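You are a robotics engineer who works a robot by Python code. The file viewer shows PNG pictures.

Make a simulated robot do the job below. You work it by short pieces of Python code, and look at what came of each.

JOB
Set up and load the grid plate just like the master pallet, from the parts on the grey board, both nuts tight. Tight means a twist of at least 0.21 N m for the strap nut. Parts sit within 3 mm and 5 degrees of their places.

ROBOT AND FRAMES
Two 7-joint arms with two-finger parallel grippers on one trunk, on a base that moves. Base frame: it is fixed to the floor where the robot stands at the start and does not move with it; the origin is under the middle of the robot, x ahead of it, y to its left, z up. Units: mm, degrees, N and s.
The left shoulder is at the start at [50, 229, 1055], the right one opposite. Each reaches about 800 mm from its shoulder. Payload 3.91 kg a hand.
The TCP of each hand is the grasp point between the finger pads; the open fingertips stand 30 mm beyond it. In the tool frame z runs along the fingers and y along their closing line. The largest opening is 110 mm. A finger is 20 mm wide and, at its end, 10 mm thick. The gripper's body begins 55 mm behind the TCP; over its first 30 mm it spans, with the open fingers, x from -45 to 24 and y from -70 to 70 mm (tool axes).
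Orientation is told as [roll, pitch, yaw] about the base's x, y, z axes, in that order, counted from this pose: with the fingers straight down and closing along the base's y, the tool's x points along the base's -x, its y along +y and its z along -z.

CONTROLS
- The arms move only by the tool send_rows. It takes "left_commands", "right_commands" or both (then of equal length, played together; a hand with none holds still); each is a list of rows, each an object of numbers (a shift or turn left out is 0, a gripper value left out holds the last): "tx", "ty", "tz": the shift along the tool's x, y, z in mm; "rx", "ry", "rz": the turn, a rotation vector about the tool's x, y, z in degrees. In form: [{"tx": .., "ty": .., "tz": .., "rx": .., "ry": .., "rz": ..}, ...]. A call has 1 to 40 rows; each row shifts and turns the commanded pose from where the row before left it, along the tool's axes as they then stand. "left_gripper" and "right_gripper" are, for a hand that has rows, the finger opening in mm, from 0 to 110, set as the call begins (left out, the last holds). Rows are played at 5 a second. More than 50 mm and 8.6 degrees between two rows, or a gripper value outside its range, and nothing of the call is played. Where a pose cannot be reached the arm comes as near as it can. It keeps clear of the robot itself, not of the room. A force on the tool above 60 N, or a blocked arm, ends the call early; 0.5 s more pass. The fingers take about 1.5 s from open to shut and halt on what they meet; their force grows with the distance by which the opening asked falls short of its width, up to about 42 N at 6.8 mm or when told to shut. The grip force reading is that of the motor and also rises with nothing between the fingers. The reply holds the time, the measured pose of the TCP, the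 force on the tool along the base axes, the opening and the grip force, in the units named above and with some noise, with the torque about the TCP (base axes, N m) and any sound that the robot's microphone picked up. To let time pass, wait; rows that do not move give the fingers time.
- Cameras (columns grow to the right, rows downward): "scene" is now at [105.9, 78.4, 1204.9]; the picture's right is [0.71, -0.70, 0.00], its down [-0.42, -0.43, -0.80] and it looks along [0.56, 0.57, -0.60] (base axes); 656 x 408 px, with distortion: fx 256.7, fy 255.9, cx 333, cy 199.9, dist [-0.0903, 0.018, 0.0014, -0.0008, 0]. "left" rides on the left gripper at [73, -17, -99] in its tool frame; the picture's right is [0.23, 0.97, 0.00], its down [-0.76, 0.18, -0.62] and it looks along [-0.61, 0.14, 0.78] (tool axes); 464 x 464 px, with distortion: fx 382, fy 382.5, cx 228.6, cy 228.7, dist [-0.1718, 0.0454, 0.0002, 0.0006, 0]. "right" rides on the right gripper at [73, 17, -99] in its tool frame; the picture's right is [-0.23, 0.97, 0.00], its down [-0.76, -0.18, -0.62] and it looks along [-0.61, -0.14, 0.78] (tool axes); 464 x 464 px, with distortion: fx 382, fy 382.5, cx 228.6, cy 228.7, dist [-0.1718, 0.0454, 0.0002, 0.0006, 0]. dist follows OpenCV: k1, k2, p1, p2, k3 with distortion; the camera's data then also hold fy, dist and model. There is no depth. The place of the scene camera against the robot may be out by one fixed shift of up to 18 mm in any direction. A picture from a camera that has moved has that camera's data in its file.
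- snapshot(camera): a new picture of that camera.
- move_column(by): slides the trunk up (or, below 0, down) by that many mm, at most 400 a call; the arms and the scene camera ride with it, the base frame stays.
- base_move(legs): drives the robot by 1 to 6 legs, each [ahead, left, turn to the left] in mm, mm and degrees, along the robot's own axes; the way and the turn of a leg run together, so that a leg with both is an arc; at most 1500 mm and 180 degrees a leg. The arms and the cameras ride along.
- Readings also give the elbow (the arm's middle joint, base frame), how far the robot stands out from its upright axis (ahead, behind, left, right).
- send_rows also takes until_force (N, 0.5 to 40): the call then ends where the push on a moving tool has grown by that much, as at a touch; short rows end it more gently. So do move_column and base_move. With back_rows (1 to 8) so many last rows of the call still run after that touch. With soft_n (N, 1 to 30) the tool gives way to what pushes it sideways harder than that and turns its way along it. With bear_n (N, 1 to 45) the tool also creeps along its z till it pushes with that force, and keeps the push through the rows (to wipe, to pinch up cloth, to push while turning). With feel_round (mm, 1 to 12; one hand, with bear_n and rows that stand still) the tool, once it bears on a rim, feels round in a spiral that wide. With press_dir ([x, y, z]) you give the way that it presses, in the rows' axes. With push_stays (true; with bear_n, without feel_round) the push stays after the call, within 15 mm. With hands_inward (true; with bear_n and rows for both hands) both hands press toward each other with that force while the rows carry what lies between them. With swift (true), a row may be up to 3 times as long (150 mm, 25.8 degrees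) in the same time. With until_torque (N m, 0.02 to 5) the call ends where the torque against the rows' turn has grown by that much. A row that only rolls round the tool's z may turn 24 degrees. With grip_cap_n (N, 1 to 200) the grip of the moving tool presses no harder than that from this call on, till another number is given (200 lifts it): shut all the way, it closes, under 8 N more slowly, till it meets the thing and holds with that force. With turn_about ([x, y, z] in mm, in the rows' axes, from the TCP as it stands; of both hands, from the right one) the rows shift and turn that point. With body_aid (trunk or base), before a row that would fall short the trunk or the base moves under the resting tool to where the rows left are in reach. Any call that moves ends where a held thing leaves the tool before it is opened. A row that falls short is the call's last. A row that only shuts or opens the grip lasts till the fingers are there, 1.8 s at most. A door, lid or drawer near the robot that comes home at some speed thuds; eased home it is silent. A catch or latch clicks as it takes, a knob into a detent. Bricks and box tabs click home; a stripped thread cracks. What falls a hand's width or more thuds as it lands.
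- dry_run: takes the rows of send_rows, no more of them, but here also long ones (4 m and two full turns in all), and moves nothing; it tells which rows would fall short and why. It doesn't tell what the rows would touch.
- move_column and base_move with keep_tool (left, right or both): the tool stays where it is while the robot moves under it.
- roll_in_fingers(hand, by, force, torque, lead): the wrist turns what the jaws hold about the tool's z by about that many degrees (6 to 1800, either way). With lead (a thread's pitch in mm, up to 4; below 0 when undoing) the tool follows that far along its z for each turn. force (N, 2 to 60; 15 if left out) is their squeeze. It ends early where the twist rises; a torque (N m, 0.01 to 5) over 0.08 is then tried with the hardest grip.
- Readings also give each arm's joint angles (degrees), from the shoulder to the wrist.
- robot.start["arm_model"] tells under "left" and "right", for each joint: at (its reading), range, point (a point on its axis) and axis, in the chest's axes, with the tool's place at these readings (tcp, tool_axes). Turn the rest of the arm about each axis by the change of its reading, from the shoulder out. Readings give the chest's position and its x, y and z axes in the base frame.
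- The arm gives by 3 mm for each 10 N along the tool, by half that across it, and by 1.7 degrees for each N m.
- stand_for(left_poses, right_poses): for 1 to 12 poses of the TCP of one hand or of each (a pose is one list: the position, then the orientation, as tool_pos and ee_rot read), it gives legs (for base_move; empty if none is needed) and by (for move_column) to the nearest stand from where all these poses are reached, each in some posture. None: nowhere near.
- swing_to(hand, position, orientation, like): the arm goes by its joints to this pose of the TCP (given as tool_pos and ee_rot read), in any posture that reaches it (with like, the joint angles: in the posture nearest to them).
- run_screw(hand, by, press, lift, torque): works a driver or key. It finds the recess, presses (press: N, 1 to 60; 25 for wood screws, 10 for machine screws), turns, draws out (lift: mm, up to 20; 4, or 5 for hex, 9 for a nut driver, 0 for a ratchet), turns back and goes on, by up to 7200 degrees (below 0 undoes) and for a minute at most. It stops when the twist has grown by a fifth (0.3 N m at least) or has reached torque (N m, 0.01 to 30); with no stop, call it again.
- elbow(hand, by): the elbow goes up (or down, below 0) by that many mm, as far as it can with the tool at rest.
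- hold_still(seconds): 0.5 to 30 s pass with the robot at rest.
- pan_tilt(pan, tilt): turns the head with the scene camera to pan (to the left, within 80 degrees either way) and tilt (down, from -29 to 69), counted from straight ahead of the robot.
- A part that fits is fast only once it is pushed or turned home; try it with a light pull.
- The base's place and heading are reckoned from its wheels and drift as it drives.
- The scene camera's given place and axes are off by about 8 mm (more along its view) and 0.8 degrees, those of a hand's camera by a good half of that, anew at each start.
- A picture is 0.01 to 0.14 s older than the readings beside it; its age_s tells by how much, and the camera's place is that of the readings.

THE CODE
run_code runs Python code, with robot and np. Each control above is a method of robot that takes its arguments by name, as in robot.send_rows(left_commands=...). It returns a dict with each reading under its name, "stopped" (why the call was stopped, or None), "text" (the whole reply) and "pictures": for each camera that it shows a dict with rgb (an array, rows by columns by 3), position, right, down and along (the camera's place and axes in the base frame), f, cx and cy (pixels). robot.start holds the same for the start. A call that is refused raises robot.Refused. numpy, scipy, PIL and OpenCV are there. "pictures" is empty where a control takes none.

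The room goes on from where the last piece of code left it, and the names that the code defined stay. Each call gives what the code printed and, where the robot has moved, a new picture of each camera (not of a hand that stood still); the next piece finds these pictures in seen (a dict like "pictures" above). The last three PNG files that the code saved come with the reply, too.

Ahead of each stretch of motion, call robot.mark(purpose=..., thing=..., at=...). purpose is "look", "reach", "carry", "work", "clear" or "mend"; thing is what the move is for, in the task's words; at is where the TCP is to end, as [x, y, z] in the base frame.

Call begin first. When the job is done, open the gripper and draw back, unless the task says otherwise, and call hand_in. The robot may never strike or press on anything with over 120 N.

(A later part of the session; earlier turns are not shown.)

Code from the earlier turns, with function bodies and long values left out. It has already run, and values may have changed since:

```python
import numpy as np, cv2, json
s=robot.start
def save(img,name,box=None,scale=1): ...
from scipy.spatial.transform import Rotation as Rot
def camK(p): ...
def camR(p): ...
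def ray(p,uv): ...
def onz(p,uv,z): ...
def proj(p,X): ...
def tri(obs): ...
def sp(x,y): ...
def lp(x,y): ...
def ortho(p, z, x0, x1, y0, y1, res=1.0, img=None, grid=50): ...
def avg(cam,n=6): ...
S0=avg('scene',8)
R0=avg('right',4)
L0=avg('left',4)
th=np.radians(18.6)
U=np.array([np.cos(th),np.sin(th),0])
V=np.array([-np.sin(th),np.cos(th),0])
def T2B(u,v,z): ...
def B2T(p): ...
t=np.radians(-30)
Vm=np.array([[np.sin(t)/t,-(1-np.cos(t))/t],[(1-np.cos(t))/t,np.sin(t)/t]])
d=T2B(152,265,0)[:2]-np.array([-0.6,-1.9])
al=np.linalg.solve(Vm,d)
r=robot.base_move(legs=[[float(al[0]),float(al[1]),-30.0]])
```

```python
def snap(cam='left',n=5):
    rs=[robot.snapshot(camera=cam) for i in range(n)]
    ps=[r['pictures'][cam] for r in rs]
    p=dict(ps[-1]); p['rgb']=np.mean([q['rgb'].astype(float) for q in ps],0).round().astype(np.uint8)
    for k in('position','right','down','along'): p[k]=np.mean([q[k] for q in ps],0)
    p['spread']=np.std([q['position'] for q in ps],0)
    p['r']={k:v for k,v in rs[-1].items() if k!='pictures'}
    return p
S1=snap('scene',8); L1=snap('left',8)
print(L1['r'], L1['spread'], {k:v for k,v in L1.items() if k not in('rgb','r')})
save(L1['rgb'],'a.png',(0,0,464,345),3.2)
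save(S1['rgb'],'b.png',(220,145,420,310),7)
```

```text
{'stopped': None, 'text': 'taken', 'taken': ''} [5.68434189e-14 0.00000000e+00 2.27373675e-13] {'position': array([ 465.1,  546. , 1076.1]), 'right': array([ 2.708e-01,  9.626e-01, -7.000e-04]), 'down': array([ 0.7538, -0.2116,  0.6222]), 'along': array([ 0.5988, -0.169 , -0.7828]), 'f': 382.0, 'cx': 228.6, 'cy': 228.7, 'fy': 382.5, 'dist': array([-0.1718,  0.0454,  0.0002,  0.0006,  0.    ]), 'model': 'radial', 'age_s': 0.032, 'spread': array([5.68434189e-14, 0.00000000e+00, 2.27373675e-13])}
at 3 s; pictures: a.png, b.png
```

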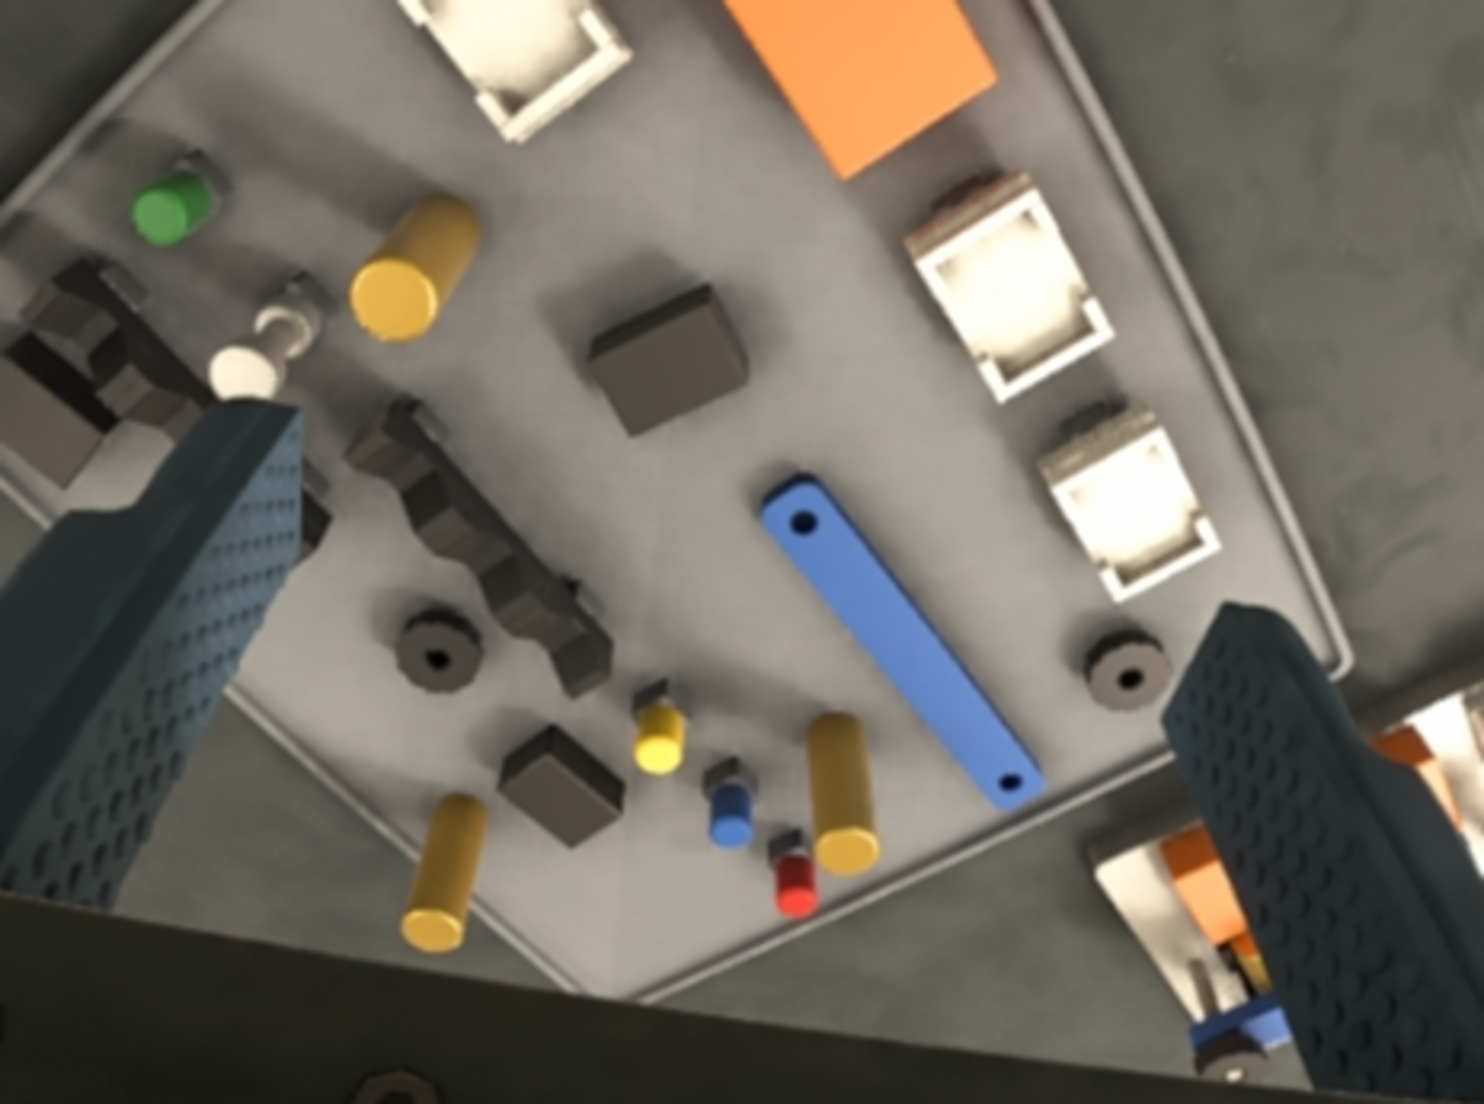

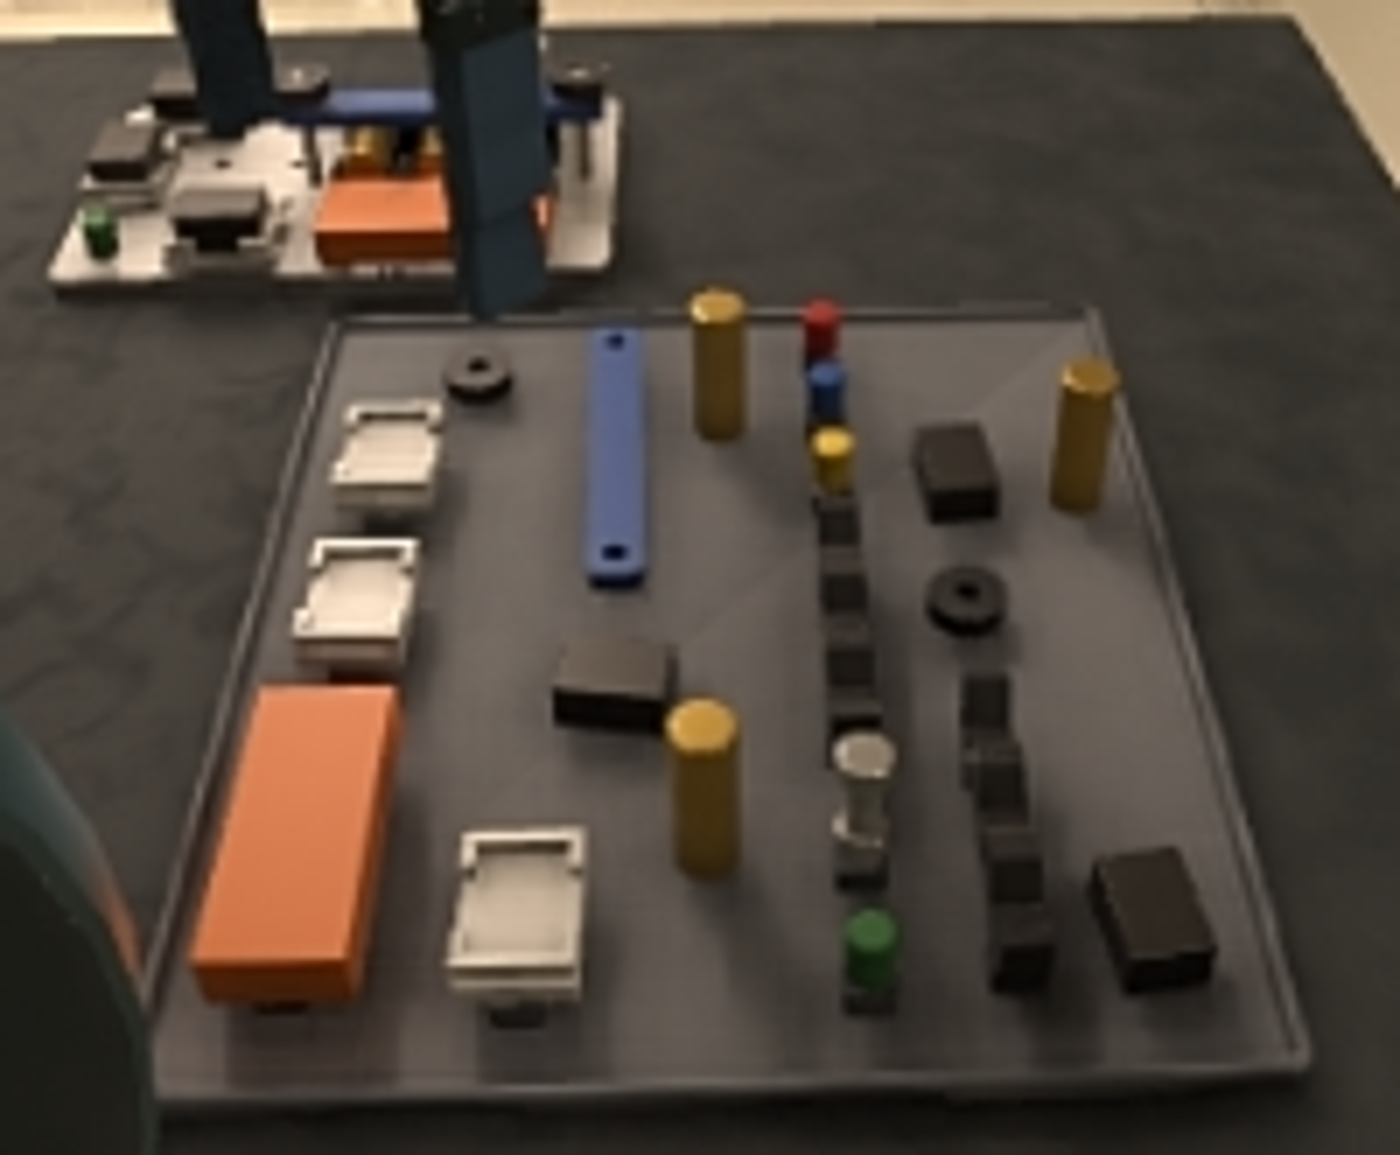

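```python
R00=np.diag([-1.,1,-1])
def rpy2R(e): return Rot.from_euler('xyz',e,degrees=True).as_matrix()@R00
def R2rpy(R): return Rot.from_matrix(R@R00.T).as_euler('xyz',degrees=True)
def Rz(a): return Rot.from_euler('z',a,degrees=True).as_matrix()
def Ry(a): return Rot.from_euler('y',a,degrees=True).as_matrix()
def Rx(a): return Rot.from_euler('x',a,degrees=True).as_matrix()
def ori(yaw,pitch=0,roll=0): return rpy2R([roll,pitch,yaw])
last=r
class St: pass
st=St(); st.p=np.array(r['left_tool_pos'],float); st.R=rpy2R(r['left_ee_rot'])
def meas(r): return np.array(r['left_tool_pos'],float), rpy2R(r['left_ee_rot'])
def torows(poses,p0=None,R0=None):
    p=st.p if p0 is None else p0; R=st.R if R0 is None else R0; rows=[]
    for q,Q in poses:
        t=R.T@(q-p); w=Rot.from_matrix(R.T@Q).as_rotvec(degrees=True)
        rows.append(dict(tx=float(t[0]),ty=float(t[1]),tz=float(t[2]),rx=float(w[0]),ry=float(w[1]),rz=float(w[2])))
        p,R=q,Q
    return rows
def plan(wps,vmax=36,wmax=7.6,blend=25,p0=None,R0=None,ease=True):
    """smooth path through waypoints [(pos,R)], corners rounded, eased at both ends"""
    p=st.p if p0 is None else p0; R=st.R if R0 is None else R0
    P=[np.array(p,float)]; Q=[R]
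    for q,Rq in wps:
        q=np.array(q,float); Rq=Q[-1] if Rq is None else Rq
        w=Rot.from_matrix(Q[-1].T@Rq).as_rotvec()
        n=max(1,int(np.ceil(max(np.linalg.norm(q-P[-1]),np.degrees(np.linalg.norm(w))*vmax/wmax))))
        a,A=P[-1],Q[-1]
        for i in range(1,n+1):
            P.append(a+(q-a)*i/n); Q.append(A@Rot.from_rotvec(w*i/n).as_matrix())
    P=np.array(P); Q=np.array(Q); N=len(P)-1
    def at(s):
        h=min(blend,s,N-s); ss=np.linspace(s-h,s+h,21)
        pp=np.array([np.interp(ss,np.arange(N+1),P[:,k]).mean() for k in range(3)])
        M=Q[np.clip(np.round(ss).astype(int),0,N)].mean(0); u,_,vt=np.linalg.svd(M)
        return pp,u@vt
    n=max(1,int(np.ceil(N/vmax+(1.0 if ease and N>8 else 0))))
    wts=np.ones(n)
    if ease and n>=3: wts[0]=wts[-1]=0.5
    S=np.cumsum(wts)/wts.sum()*N
    out=[at(x) for x in S[:-1]]+[(P[-1],Q[-1])]
    return out
def show(r):
    print('t',r['clock'],'pos',r['left_tool_pos'],'rot',r['left_ee_rot'],'F',r['left_force'],'T',r['left_wrist_torque'],'open',r['left_opening'],'gf',r['left_finger_force'],'q',r['left_joint angles'],'elb',r['left_elbow'],'stop',r['stopped'])
    known=('clock','left_','right_','trunk travel','robot x','stands out','chest','head pan')
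    ex=[l for l in r['text'].split('\n') if not l.startswith(known)]
    if ex: print('   >>',ex)
def play(poses,grip=None,quiet=False,**kw):
    global last
    for i in range(0,len(poses),40):
        ch=poses[i:i+40]
        a=dict(left_commands=torows(ch),**kw)
        if grip is not None: a['left_gripper']=float(grip)
        r=robot.send_rows(**a); last=r
        st.p,st.R=ch[-1]
        if not quiet: show(r)
        if r['stopped']:
            st.p,st.R=meas(r); break
    if not quiet:
        mp,mR=meas(r); print('   cmd-meas',(st.p-mp).round(1),Rot.from_matrix(st.R@mR.T).as_rotvec(degrees=True).round(2))
    return r
def dry(poses):
    return robot.dry_run(left_commands=torows(poses[:40]))['text']
CAMT=np.array([73,-17,-99.]); 
# arm model
AM=s['arm_model']['left']
def fk(q):
    Rm=np.eye(3); t=np.zeros(3); pts=[]
    for i in range(7):
        ax=np.array(AM['axis'][i]); ax=ax/np.linalg.norm(ax); pt=np.array(AM['point'][i])
        pts.append(Rm@pt+t)
        Ri=Rot.from_rotvec(ax*np.radians(q[i]-AM['at'][i])).as_matrix()
        t=Rm@(pt-Ri@pt)+t; Rm=Rm@Ri
    cp=np.array(last['chest position']); cR=np.array(last['chest axes']).T
    return cR@(Rm@np.array(AM['tcp'])+t)+cp, cR@Rm@np.array(AM['tool_axes']).T, [cR@x+cp for x in pts]
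print(fk(r['left_joint angles'])[0], r['left_tool_pos'])
def sp(x,y): return (220+(x+.5)/7-.5,145+(y+.5)/7-.5)
def lp(x,y): return ((x+.5)/3.2-.5,(y+.5)/3.2-.5)
for n,a,b in [('mastercorner',(610,262),(1098,872)),('strap1',(614,551),(804,522)),('strap2',(616,341),(1010,782)),('nut',(966,590),(437,658)),('nut2',(478,365),(1129,678)),('brass',(702,722),(394,297)),('brass2',(718,305),(847,849)),('brass3',(1090,374),(433,929)),('green',(872,928),(160,215))]:
    X,e=tri([(S1,sp(*a)),(L1,lp(*b))]); print(n,X.round(1),B2T(X).round(),e)
print(B2T(onz(S1,sp(50,275),762)),B2T(onz(S1,sp(610,262),762)),B2T(onz(S1,sp(620,98),762)))
```

```text
[538.8262482  525.8651831  975.01424227] [539.2, 526.7, 976.0]
mastercorner [794.5 587.  774.8] [940. 303. 775.] [array([-0.6,  0.8]), array([-0.6,  2.5])]
strap1 [633.1 520.  765.9] [766. 291. 766.] [array([ 0.2, -0.2]), array([ 0.3, -0.6])]
strap2 [741.1 562.3 775.3] [882. 297. 775.] [array([-0.3,  0.4]), array([-0.4,  1.3])]
nut [652.8 394.9 761.1] [745. 166. 761.] [array([-0.3,  0.4]), array([-0.3,  1.2])]
nut2 [699.3 602.9 785.2] [855. 348. 785.] [array([ 0., -0.]), array([ 0. , -0.1])]
brass [529.1 448.7 806.7] [645. 256. 807.] [array([ 0.2, -0.2]), array([ 0.3, -0.8])]
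brass2 [716.6 509.4 818.3] [842. 254. 818.] [array([-0.6,  0.9]), array([-0.7,  3. ])]
brass3 [727.9 368.2 807. ] [807. 117. 807.] [array([-0.6,  1.2]), array([-0.6,  3.3])]
green [498.5 387.2 771.3] [596. 208. 771.] [array([ 0.4, -0.3]), array([ 0.4, -1.1])]
[962.78963391 558.01598424 762.        ] [964.09475927 303.19316595 762.        ] [1122.17617287  306.24848368  762.        ]
at 3 s; pictures: none, as the robot has not moved
```

```python
RA=ori(8)
camA=T2B(858,425,1050); pA=camA-RA@CAMT; print(pA,B2T(pA))
P=plan([(pA,RA)]); t_=dry(P); print(len(P),t_)
```

```text
[747.55121564 703.46285517 951.        ] [932.88145345 428.28145234 951.        ]
9 every row is in reach
at 3 s; pictures: scene
```

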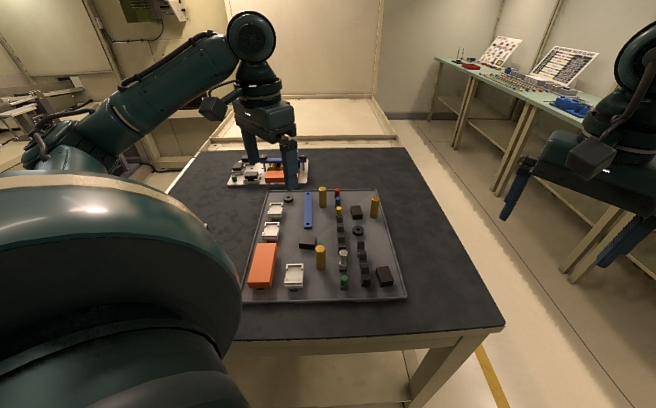

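```python
robot.mark(purpose='look',thing='master pallet',at=[float(x) for x in pA])
r=play(P)
L2=snap('left',8); L2['tool']=meas(r)
save(cv2.rotate(L2['rgb'],cv2.ROTATE_180),'a.png',(0,120,464,464),3.2)
```

```text
t 5.6 pos [747.7, 700.5, 948.8] rot [-0.3, 0.0, 8.0] F [-0.6, -0.4, -1.3] T [0.0, 0.02, 0.0] open 110.2 gf 0.0 q [-48.7, 116.0, 29.3, 40.0, 118.0, -89.3, 3.4] elb [450.3, 659.5, 1133.7] stop None
   >> ["left joints allow a turn about the tool's z of: [170.0, -170.0]"]
   cmd-meas [-0.1  3.   2.2] [ 0.3   0.04 -0.  ]
at 6 s; pictures: scene, left, a.png
```

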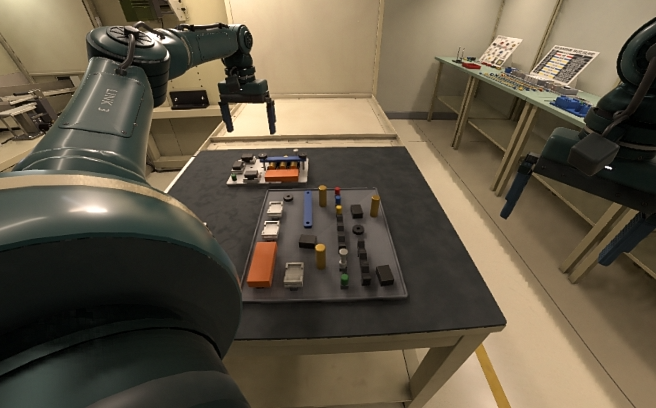

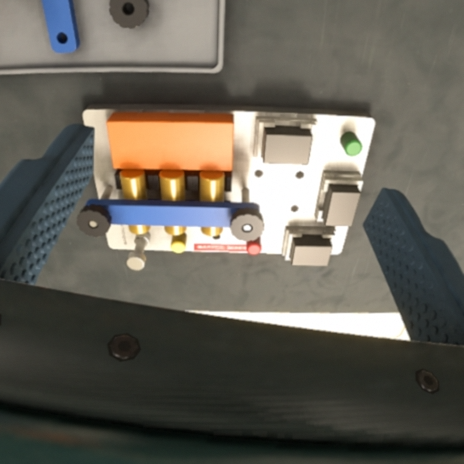

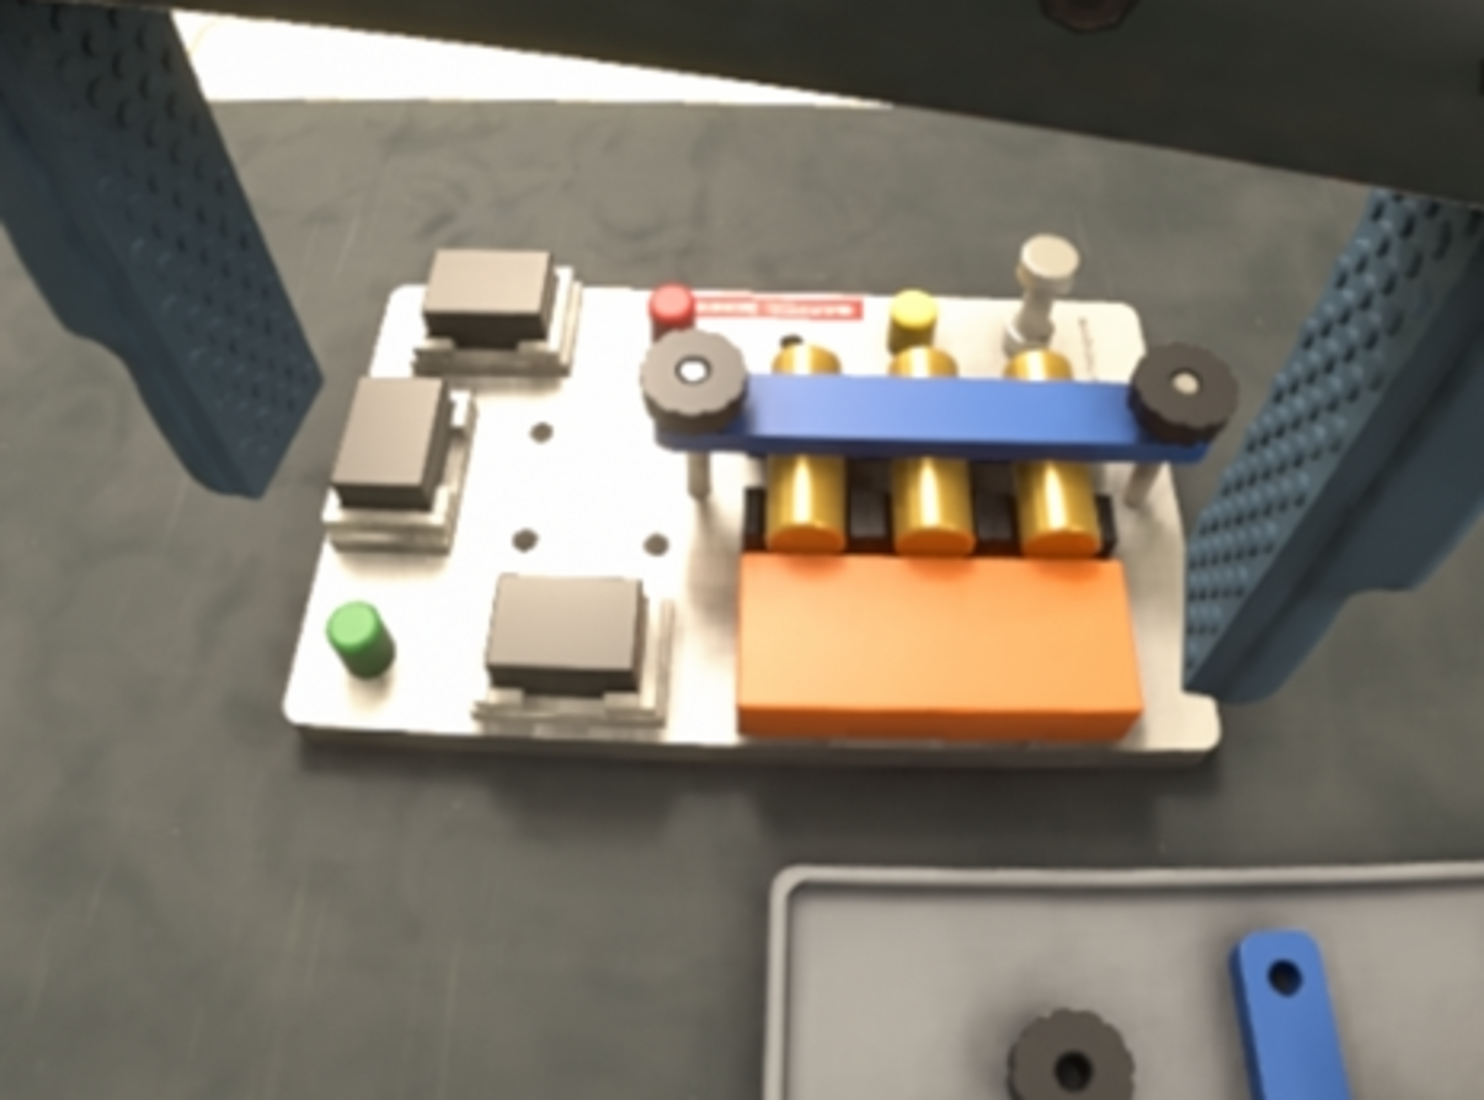

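```python
def orthoT(p,z,u0,u1,v0,v1,res=0.25,grid=20,gain=None):
    us=np.arange(u1,u0,-res); vs=np.arange(v1,v0,-res)
    UU,VV=np.meshgrid(us,vs,indexing='ij')
    X=UU.ravel()[:,None]*U+VV.ravel()[:,None]*V+np.array([0,0,z])
    uv=proj(p,X).astype(np.float32)
    o=np.ascontiguousarray(cv2.remap(p['rgb'],uv[:,0].reshape(UU.shape),uv[:,1].reshape(UU.shape),cv2.INTER_CUBIC))
    if gain: o=(255*(o/255.)**gain).astype(np.uint8)
    if grid:
        for x in np.arange(np.ceil(u0/grid)*grid,u1,grid):
            r=int(round((u1-x)/res)); cv2.line(o,(0,r),(12,r),(0,255,255),1); cv2.putText(o,str(int(x)),(14,r+4),0,.45,(0,255,255),1)
        for y in np.arange(np.ceil(v0/grid)*grid,v1,grid):
            c=int(round((v1-y)/res)); cv2.line(o,(c,0),(c,12),(0,255,255),1); cv2.putText(o,str(int(y)),(c-12,24),0,.45,(0,255,255),1)
    return o
print(L2['position'], r['pictures']['left']['position'], L2['tool'][0]+L2['tool'][1]@CAMT)
save(orthoT(L2,762,920,1200,270,590,0.25),'a.png')
im=cv2.rotate(L2['rgb'],cv2.ROTATE_180)
save((255*(im/255.)**0.7).astype(np.uint8),'b.png',(195,185,395,365),7)
save(im,'c.png',(80,185,230,365),7)
```

```text
Traceback (most recent call last):
  File "code11", line 15, in <module>
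    print(L2['position'], r['pictures']['left']['position'], L2['tool'][0]+L2['tool'][1]@CAMT)
                          ~~~~~~~~~~~~~^^^^^^^^
KeyError: 'left'
at 6 s; pictures: none, as the robot has not moved
```

```python
print(L2['position'], L2['tool'][0]+L2['tool'][1]@CAMT)
save(orthoT(L2,762,920,1200,270,590,0.25),'a.png')
im=cv2.rotate(L2['rgb'],cv2.ROTATE_180)
save((255*(im/255.)**0.7).astype(np.uint8),'b.png',(195,185,395,365),7)
save(im,'c.png',(80,185,230,365),7)
```

```text
[ 676.7  673.  1048.9] [ 677.70419944  674.019353   1047.88765432]
at 6 s; pictures: a.png, b.png, c.png
```

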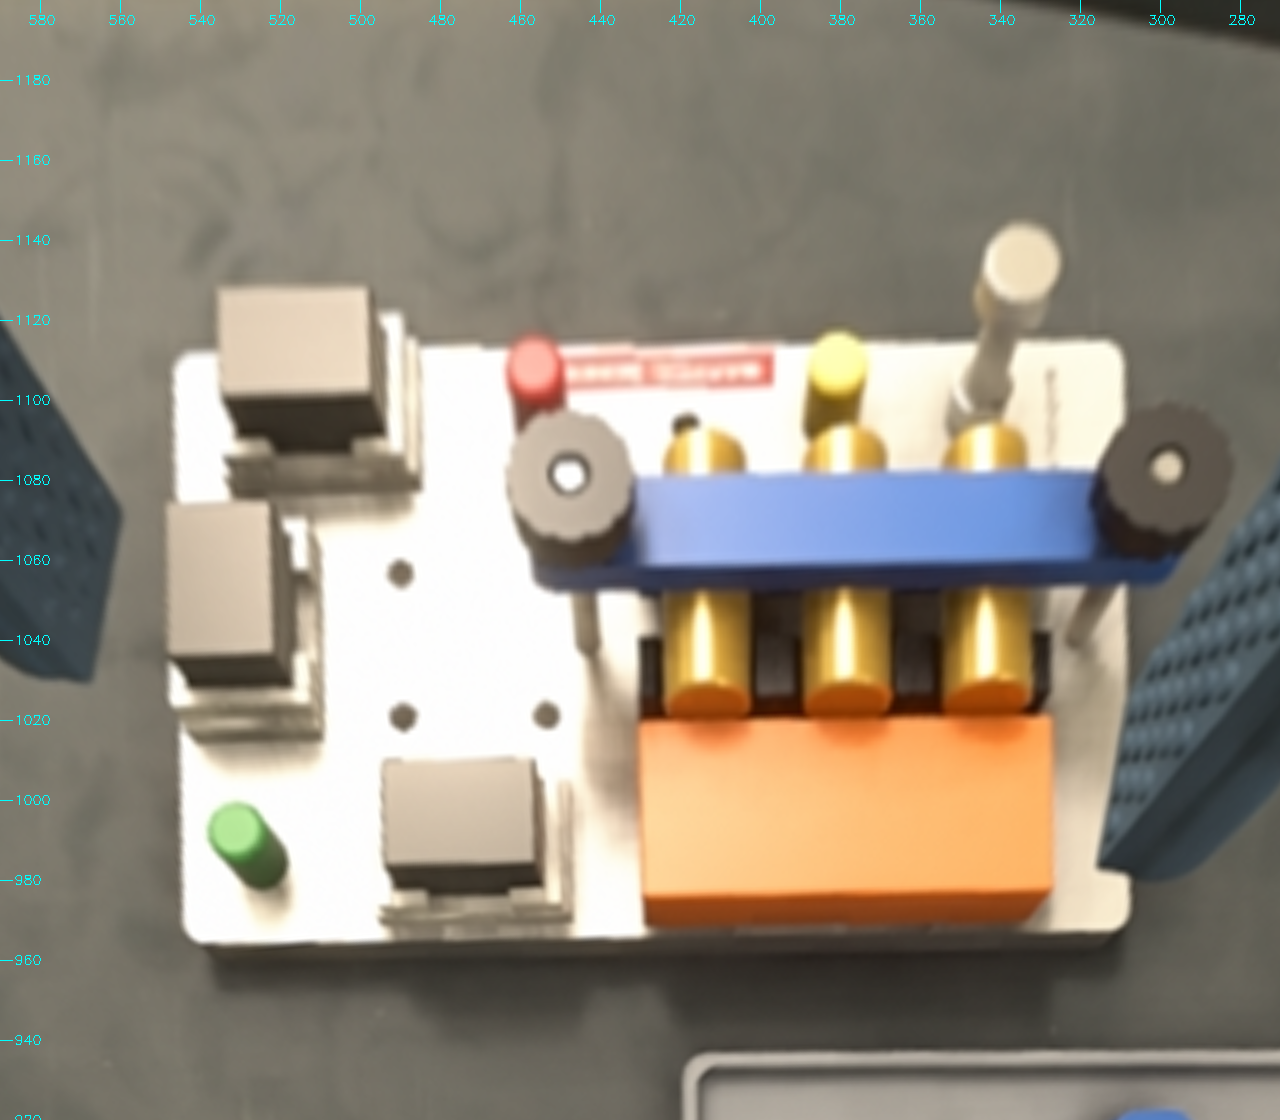

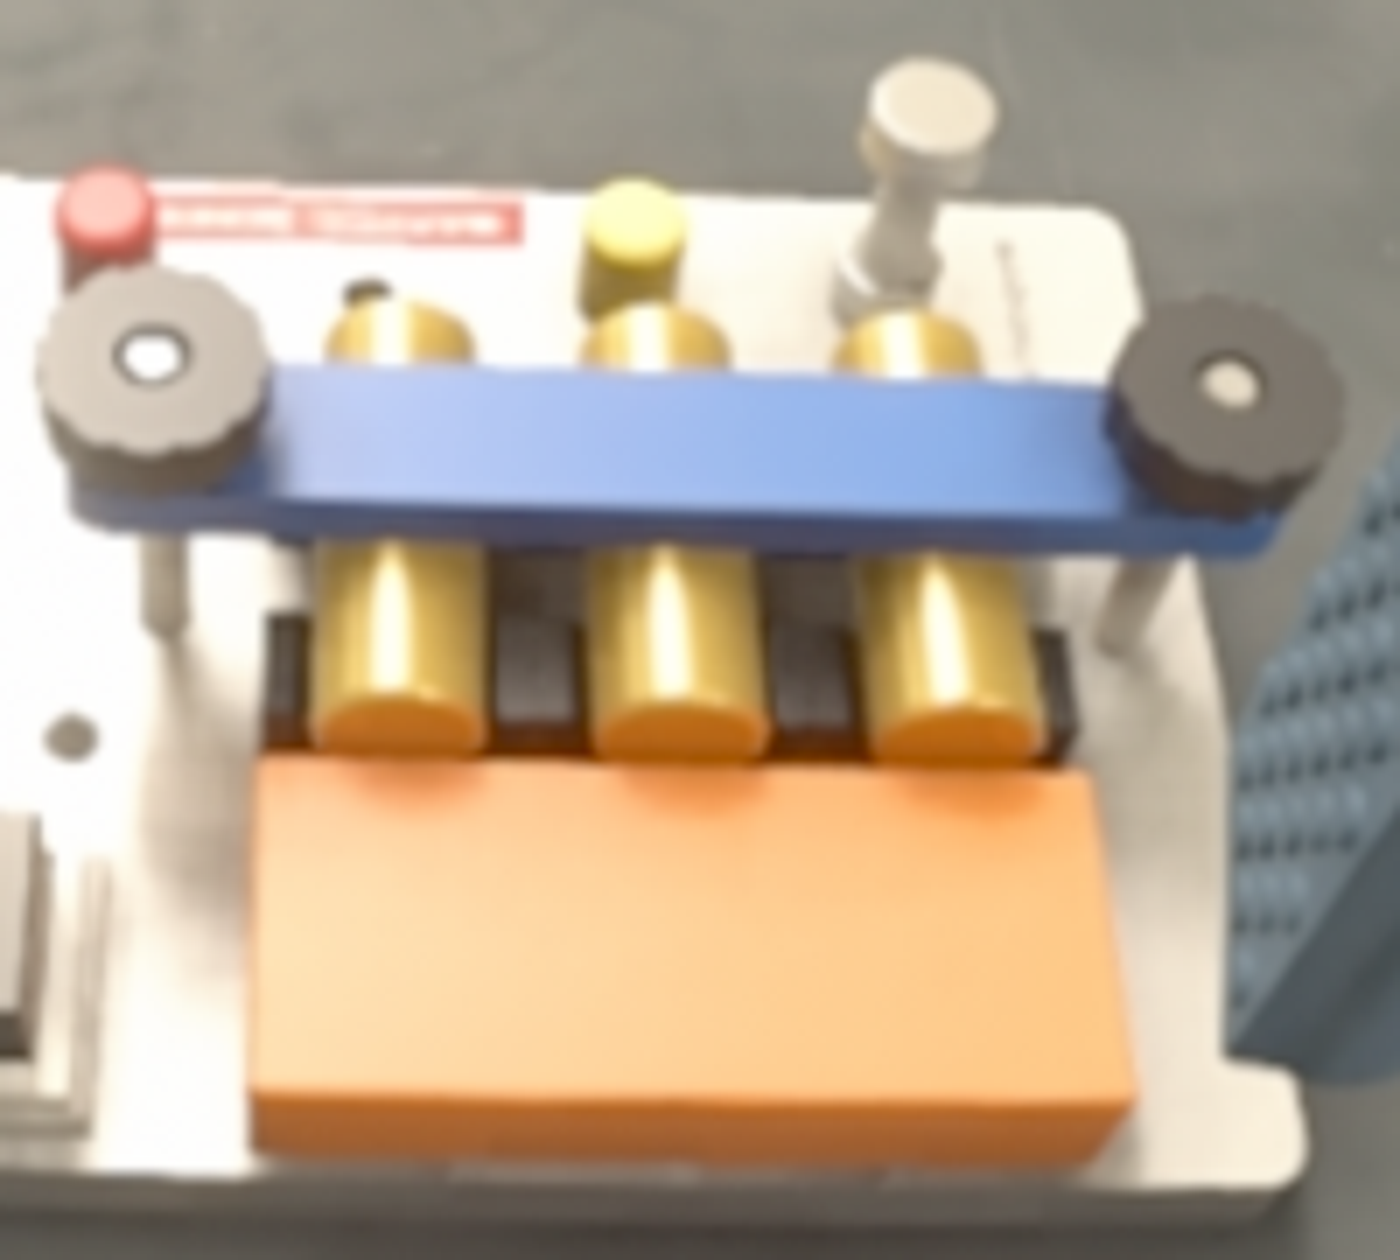

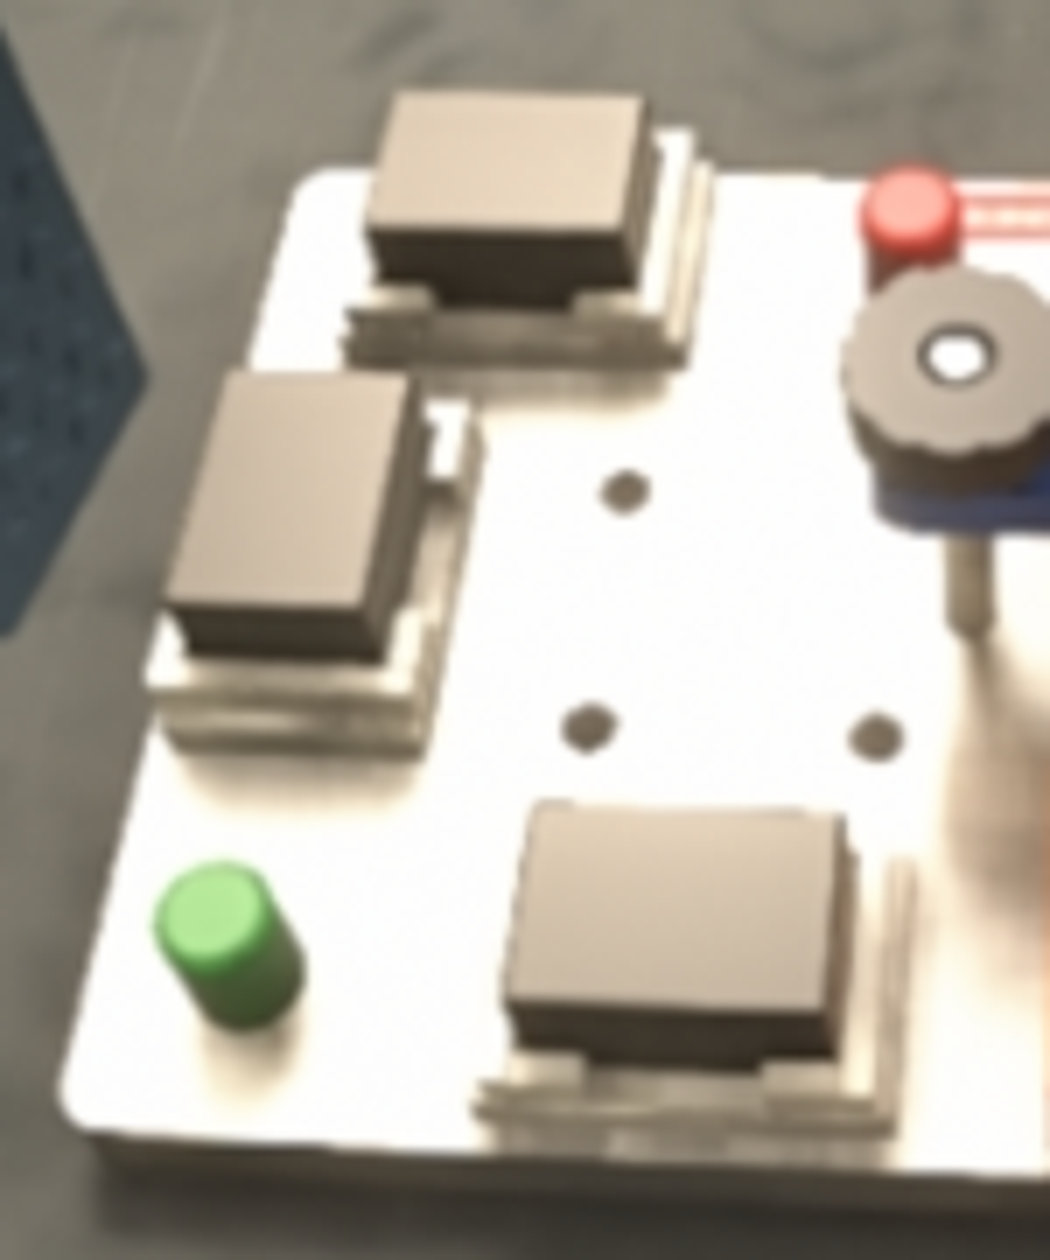

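```python
S2=snap('scene',10)
save(S2['rgb'],'a.png',(222,148,314,192),15)
mask=np.ones((464,464),np.uint8)
for poly in ([(0,188),(65,124),(96,124),(96,175),(36,282),(0,282)],[(0,278),(464,343),(464,464),(0,464)],[(362,225),(382,186),(403,190),(464,262),(464,345),(409,340)]):
    cv2.fillPoly(mask,[np.array(poly)],0)
mask[0,:]=0;mask[:,0]=0;mask[:,-1]=0
DT=cv2.distanceTransform(mask,cv2.DIST_L2,5)
# nominal camera in tool frame
CR=L2['tool'][1].T@camR(L2); CT=L2['tool'][1].T@(L2['position']-L2['tool'][0]); print(CR,CT)
CR0=L0['position']; t0=(np.array(s['left_tool_pos']),rpy2R(s['left_ee_rot']))
print(t0[1].T@camR(L0), t0[1].T@(L0['position']-t0[0]))
def camat(p,R):
    c=dict(L2); M=R@CR; c.update(position=p+R@CT,right=M[:,0],down=M[:,1],along=M[:,2]); return c
def clear(c,X):
    uv=proj(c,X); 
    cc=(X-c['position'])@camR(c); big=np.hypot(cc[:,0],cc[:,1])/np.maximum(cc[:,2],1e-3)>1.1
    d=DT[np.clip(uv[:,1],0,463).astype(int),np.clip(uv[:,0],0,463).astype(int)]; d[big]=0
    return d
sh=fk(last['left_joint angles'])[2][1]; print('shoulder',sh,B2T(sh))
X=np.array([T2B(u,v,z) for u in(968,1040,1110) for v in(312,370,430,490,544) for z in (762,795)])
best=[]
for yaw in range(-160,-80,10):
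  for tilt in range(15,50,5):
    R=Rot.from_rotvec(V*np.radians(-tilt)).as_matrix()@ori(yaw)
    for v in range(380,600,15):
      for z in range(900,1060,15):
        for u in range(960,1100,10):
            p=T2B(u,v,z); w=p-190*R[:,2]
            if not 570<np.linalg.norm(w-sh)<588: continue
            c=camat(p,R); d=clear(c,X)
            if d.min()>2: best.append((np.linalg.norm(c['position']-T2B(1040,428,770)).round(),yaw,tilt,u,v,z,B2T(c['position']).round()))
best.sort(key=lambda b:b[0])
seen_=set()
for b in best:
    if b[1] not in seen_: seen_.add(b[1]); print(b)
```

```text
[[ 2.25686238e-01 -7.62477146e-01 -6.06378037e-01]
 [ 9.74199647e-01  1.76077508e-01  1.41179878e-01]
 [-8.76897039e-04 -6.22595626e-01  7.82543237e-01]] [  74.13629316  -17.87496386 -100.00777822]
[[ 0.22539988 -0.7623762  -0.60661142]
 [ 0.97426531  0.17728057  0.13920739]
 [ 0.00141202 -0.6223778   0.78271571]] [ 74.2 -17.2 -98.7]
shoulder [ 214.0064  476.7156 1050.205 ] [ 354.88138397  383.55665271 1050.205     ]
(np.float64(331.0), -90, 15, 970, 515, 945, array([ 951.,  591., 1043.]))
(np.float64(339.0), -150, 35, 1020, 485, 975, array([1019.,  517., 1097.]))
(np.float64(347.0), -160, 30, 1010, 455, 990, array([1024.,  475., 1113.]))
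(np.float64(350.0), -100, 20, 970, 530, 960, array([ 954.,  604., 1061.]))
(np.float64(352.0), -110, 25, 990, 515, 975, array([ 977.,  584., 1079.]))
(np.float64(357.0), -140, 25, 1000, 500, 990, array([1014.,  544., 1107.]))
(np.float64(365.0), -130, 25, 990, 515, 990, array([ 997.,  569., 1103.]))
(np.float64(372.0), -120, 25, 990, 530, 990, array([ 987.,  592., 1099.]))
at 6 s; pictures: a.png
```

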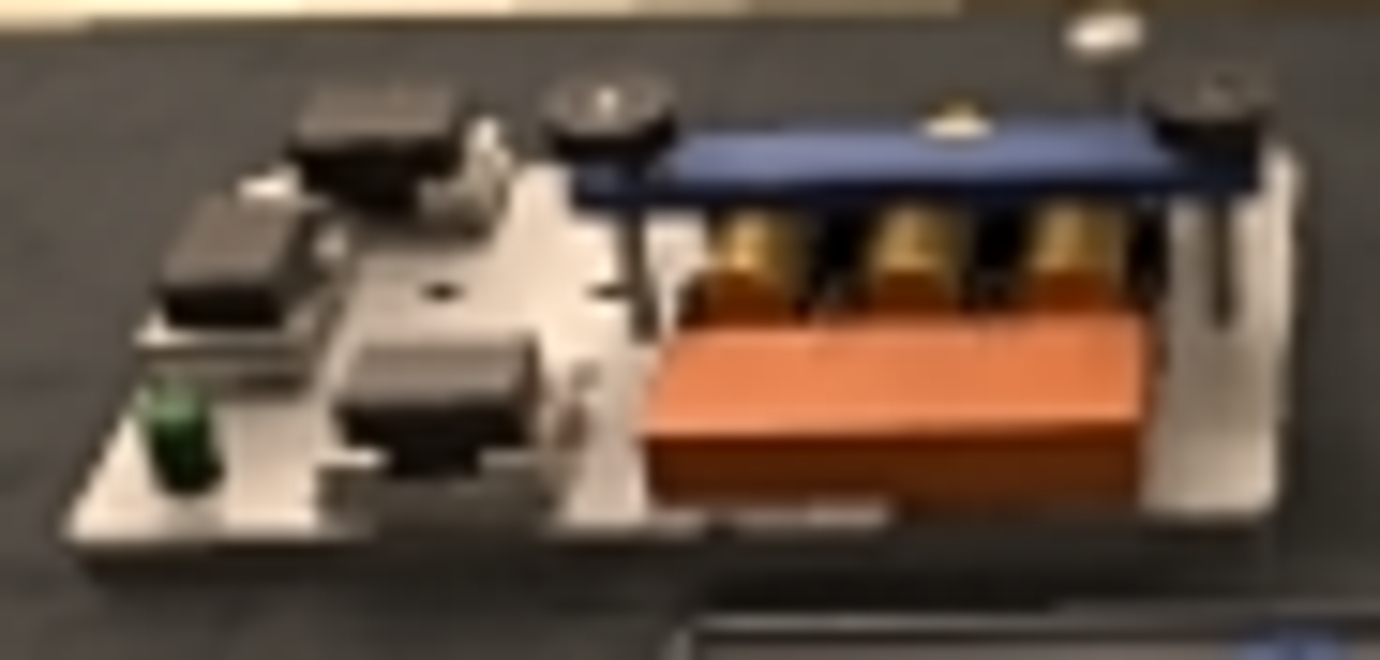

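```python
X=np.array([T2B(u,v,z) for u in(968,1040,1100) for v in(330,380,430,490) for z in (762,795)])
best=[]
for yaw in range(-140,-80,10):
  for tilt in range(15,45,5):
    R=Rot.from_rotvec(V*np.radians(-tilt)).as_matrix()@ori(yaw)
    for v in range(380,600,10):
      for z in range(880,1000,10):
        for u in range(960,1100,5):
            p=T2B(u,v,z); w=p-190*R[:,2]
            if not 580<np.linalg.norm(w-sh)<592: continue
            c=camat(p,R); d=clear(c,X)
            if (d>1).mean()>0.95: best.append((np.linalg.norm(c['position']-T2B(1040,410,770)).round(),yaw,tilt,u,v,z,B2T(c['position']).round()))
best.sort(key=lambda b:b[0])
seen_=set()
for b in best:
    if b[1:3] not in seen_: seen_.add(b[1:3]); print(b)
```

```text
(np.float64(242.0), -140, 25, 1020, 450, 880, array([1034.,  494.,  997.]))
(np.float64(245.0), -90, 20, 1005, 450, 880, array([977., 526., 976.]))
(np.float64(248.0), -90, 15, 990, 450, 880, array([971., 526., 978.]))
(np.float64(250.0), -100, 20, 1005, 460, 880, array([989., 534., 981.]))
(np.float64(252.0), -130, 25, 1010, 470, 880, array([1017.,  524.,  993.]))
(np.float64(252.0), -110, 25, 1015, 450, 890, array([1002.,  519.,  994.]))
(np.float64(257.0), -100, 25, 1010, 460, 890, array([986., 534., 989.]))
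(np.float64(260.0), -100, 15, 990, 460, 890, array([983., 534., 992.]))
(np.float64(264.0), -130, 20, 1000, 480, 890, array([1017.,  534., 1002.]))
(np.float64(266.0), -110, 20, 1005, 460, 900, array([1001.,  529., 1005.]))
(np.float64(271.0), -120, 20, 1000, 470, 900, array([1007.,  532., 1009.]))
(np.float64(272.0), -120, 15, 985, 490, 890, array([1001.,  552.,  998.]))
(np.float64(276.0), -120, 25, 1020, 440, 920, array([1017.,  502., 1029.]))
(np.float64(281.0), -140, 30, 1030, 450, 920, array([1034.,  494., 1038.]))
(np.float64(285.0), -120, 30, 1030, 440, 930, array([1018.,  502., 1039.]))
(np.float64(289.0), -140, 20, 1000, 480, 920, array([1025.,  524., 1035.]))
(np.float64(289.0), -130, 30, 1030, 410, 940, array([1027.,  464., 1054.]))
(np.float64(295.0), -110, 15, 985, 480, 920, array([ 990.,  549., 1025.]))
(np.float64(300.0), -110, 30, 1025, 460, 940, array([1003.,  529., 1043.]))
(np.float64(301.0), -90, 25, 1005, 480, 930, array([ 969.,  556., 1023.]))
(np.float64(331.0), -130, 15, 975, 510, 950, array([1001.,  564., 1061.]))
(np.float64(348.0), -140, 35, 1035, 450, 990, array([1029.,  494., 1108.]))
(np.float64(357.0), -100, 30, 1015, 490, 990, array([ 982.,  564., 1087.]))
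at 6 s; pictures: none, as the robot has not moved
```

```python
RB=Rot.from_rotvec(V*np.radians(-20)).as_matrix()@ori(-100); pB=T2B(1003,468,893)
P=plan([(pB,RB)]); t_=dry(P); print(len(P),t_)
if t_.startswith('every'):
    robot.mark(purpose='look',thing='master pallet',at=[float(x) for x in pB])
    r=play(P)
    L3=snap('left',8); L3['tool']=meas(r)
    print(L3['tool'][1].T@(L3['position']-L3['tool'][0]))
    save(L3['rgb'],'a.png',(0,0,464,345),3.2)
    save(orthoT(L3,762,920,1160,270,590,0.25),'b.png')
```

```text
16 every row is in reach
t 9.2 pos [801.1, 762.9, 892.5] rot [17.9, 9.7, -98.6] F [-0.2, -0.5, 0.7] T [0.02, 0.01, 0.05] open 110.2 gf 0.0 q [-58.0, 111.0, 31.9, 37.8, 115.6, -62.4, -109.3] elb [447.8, 672.4, 1099.9] stop None
   >> ["left joints allow a turn about the tool's z of: [60.0, -290.0]"]
   cmd-meas [0.2 0.6 0.5] [-0.25  0.22  0.1 ]
[ 74.02298481 -17.99692233 -97.9544716 ]
at 9 s; pictures: scene, left, a.png, b.png
```

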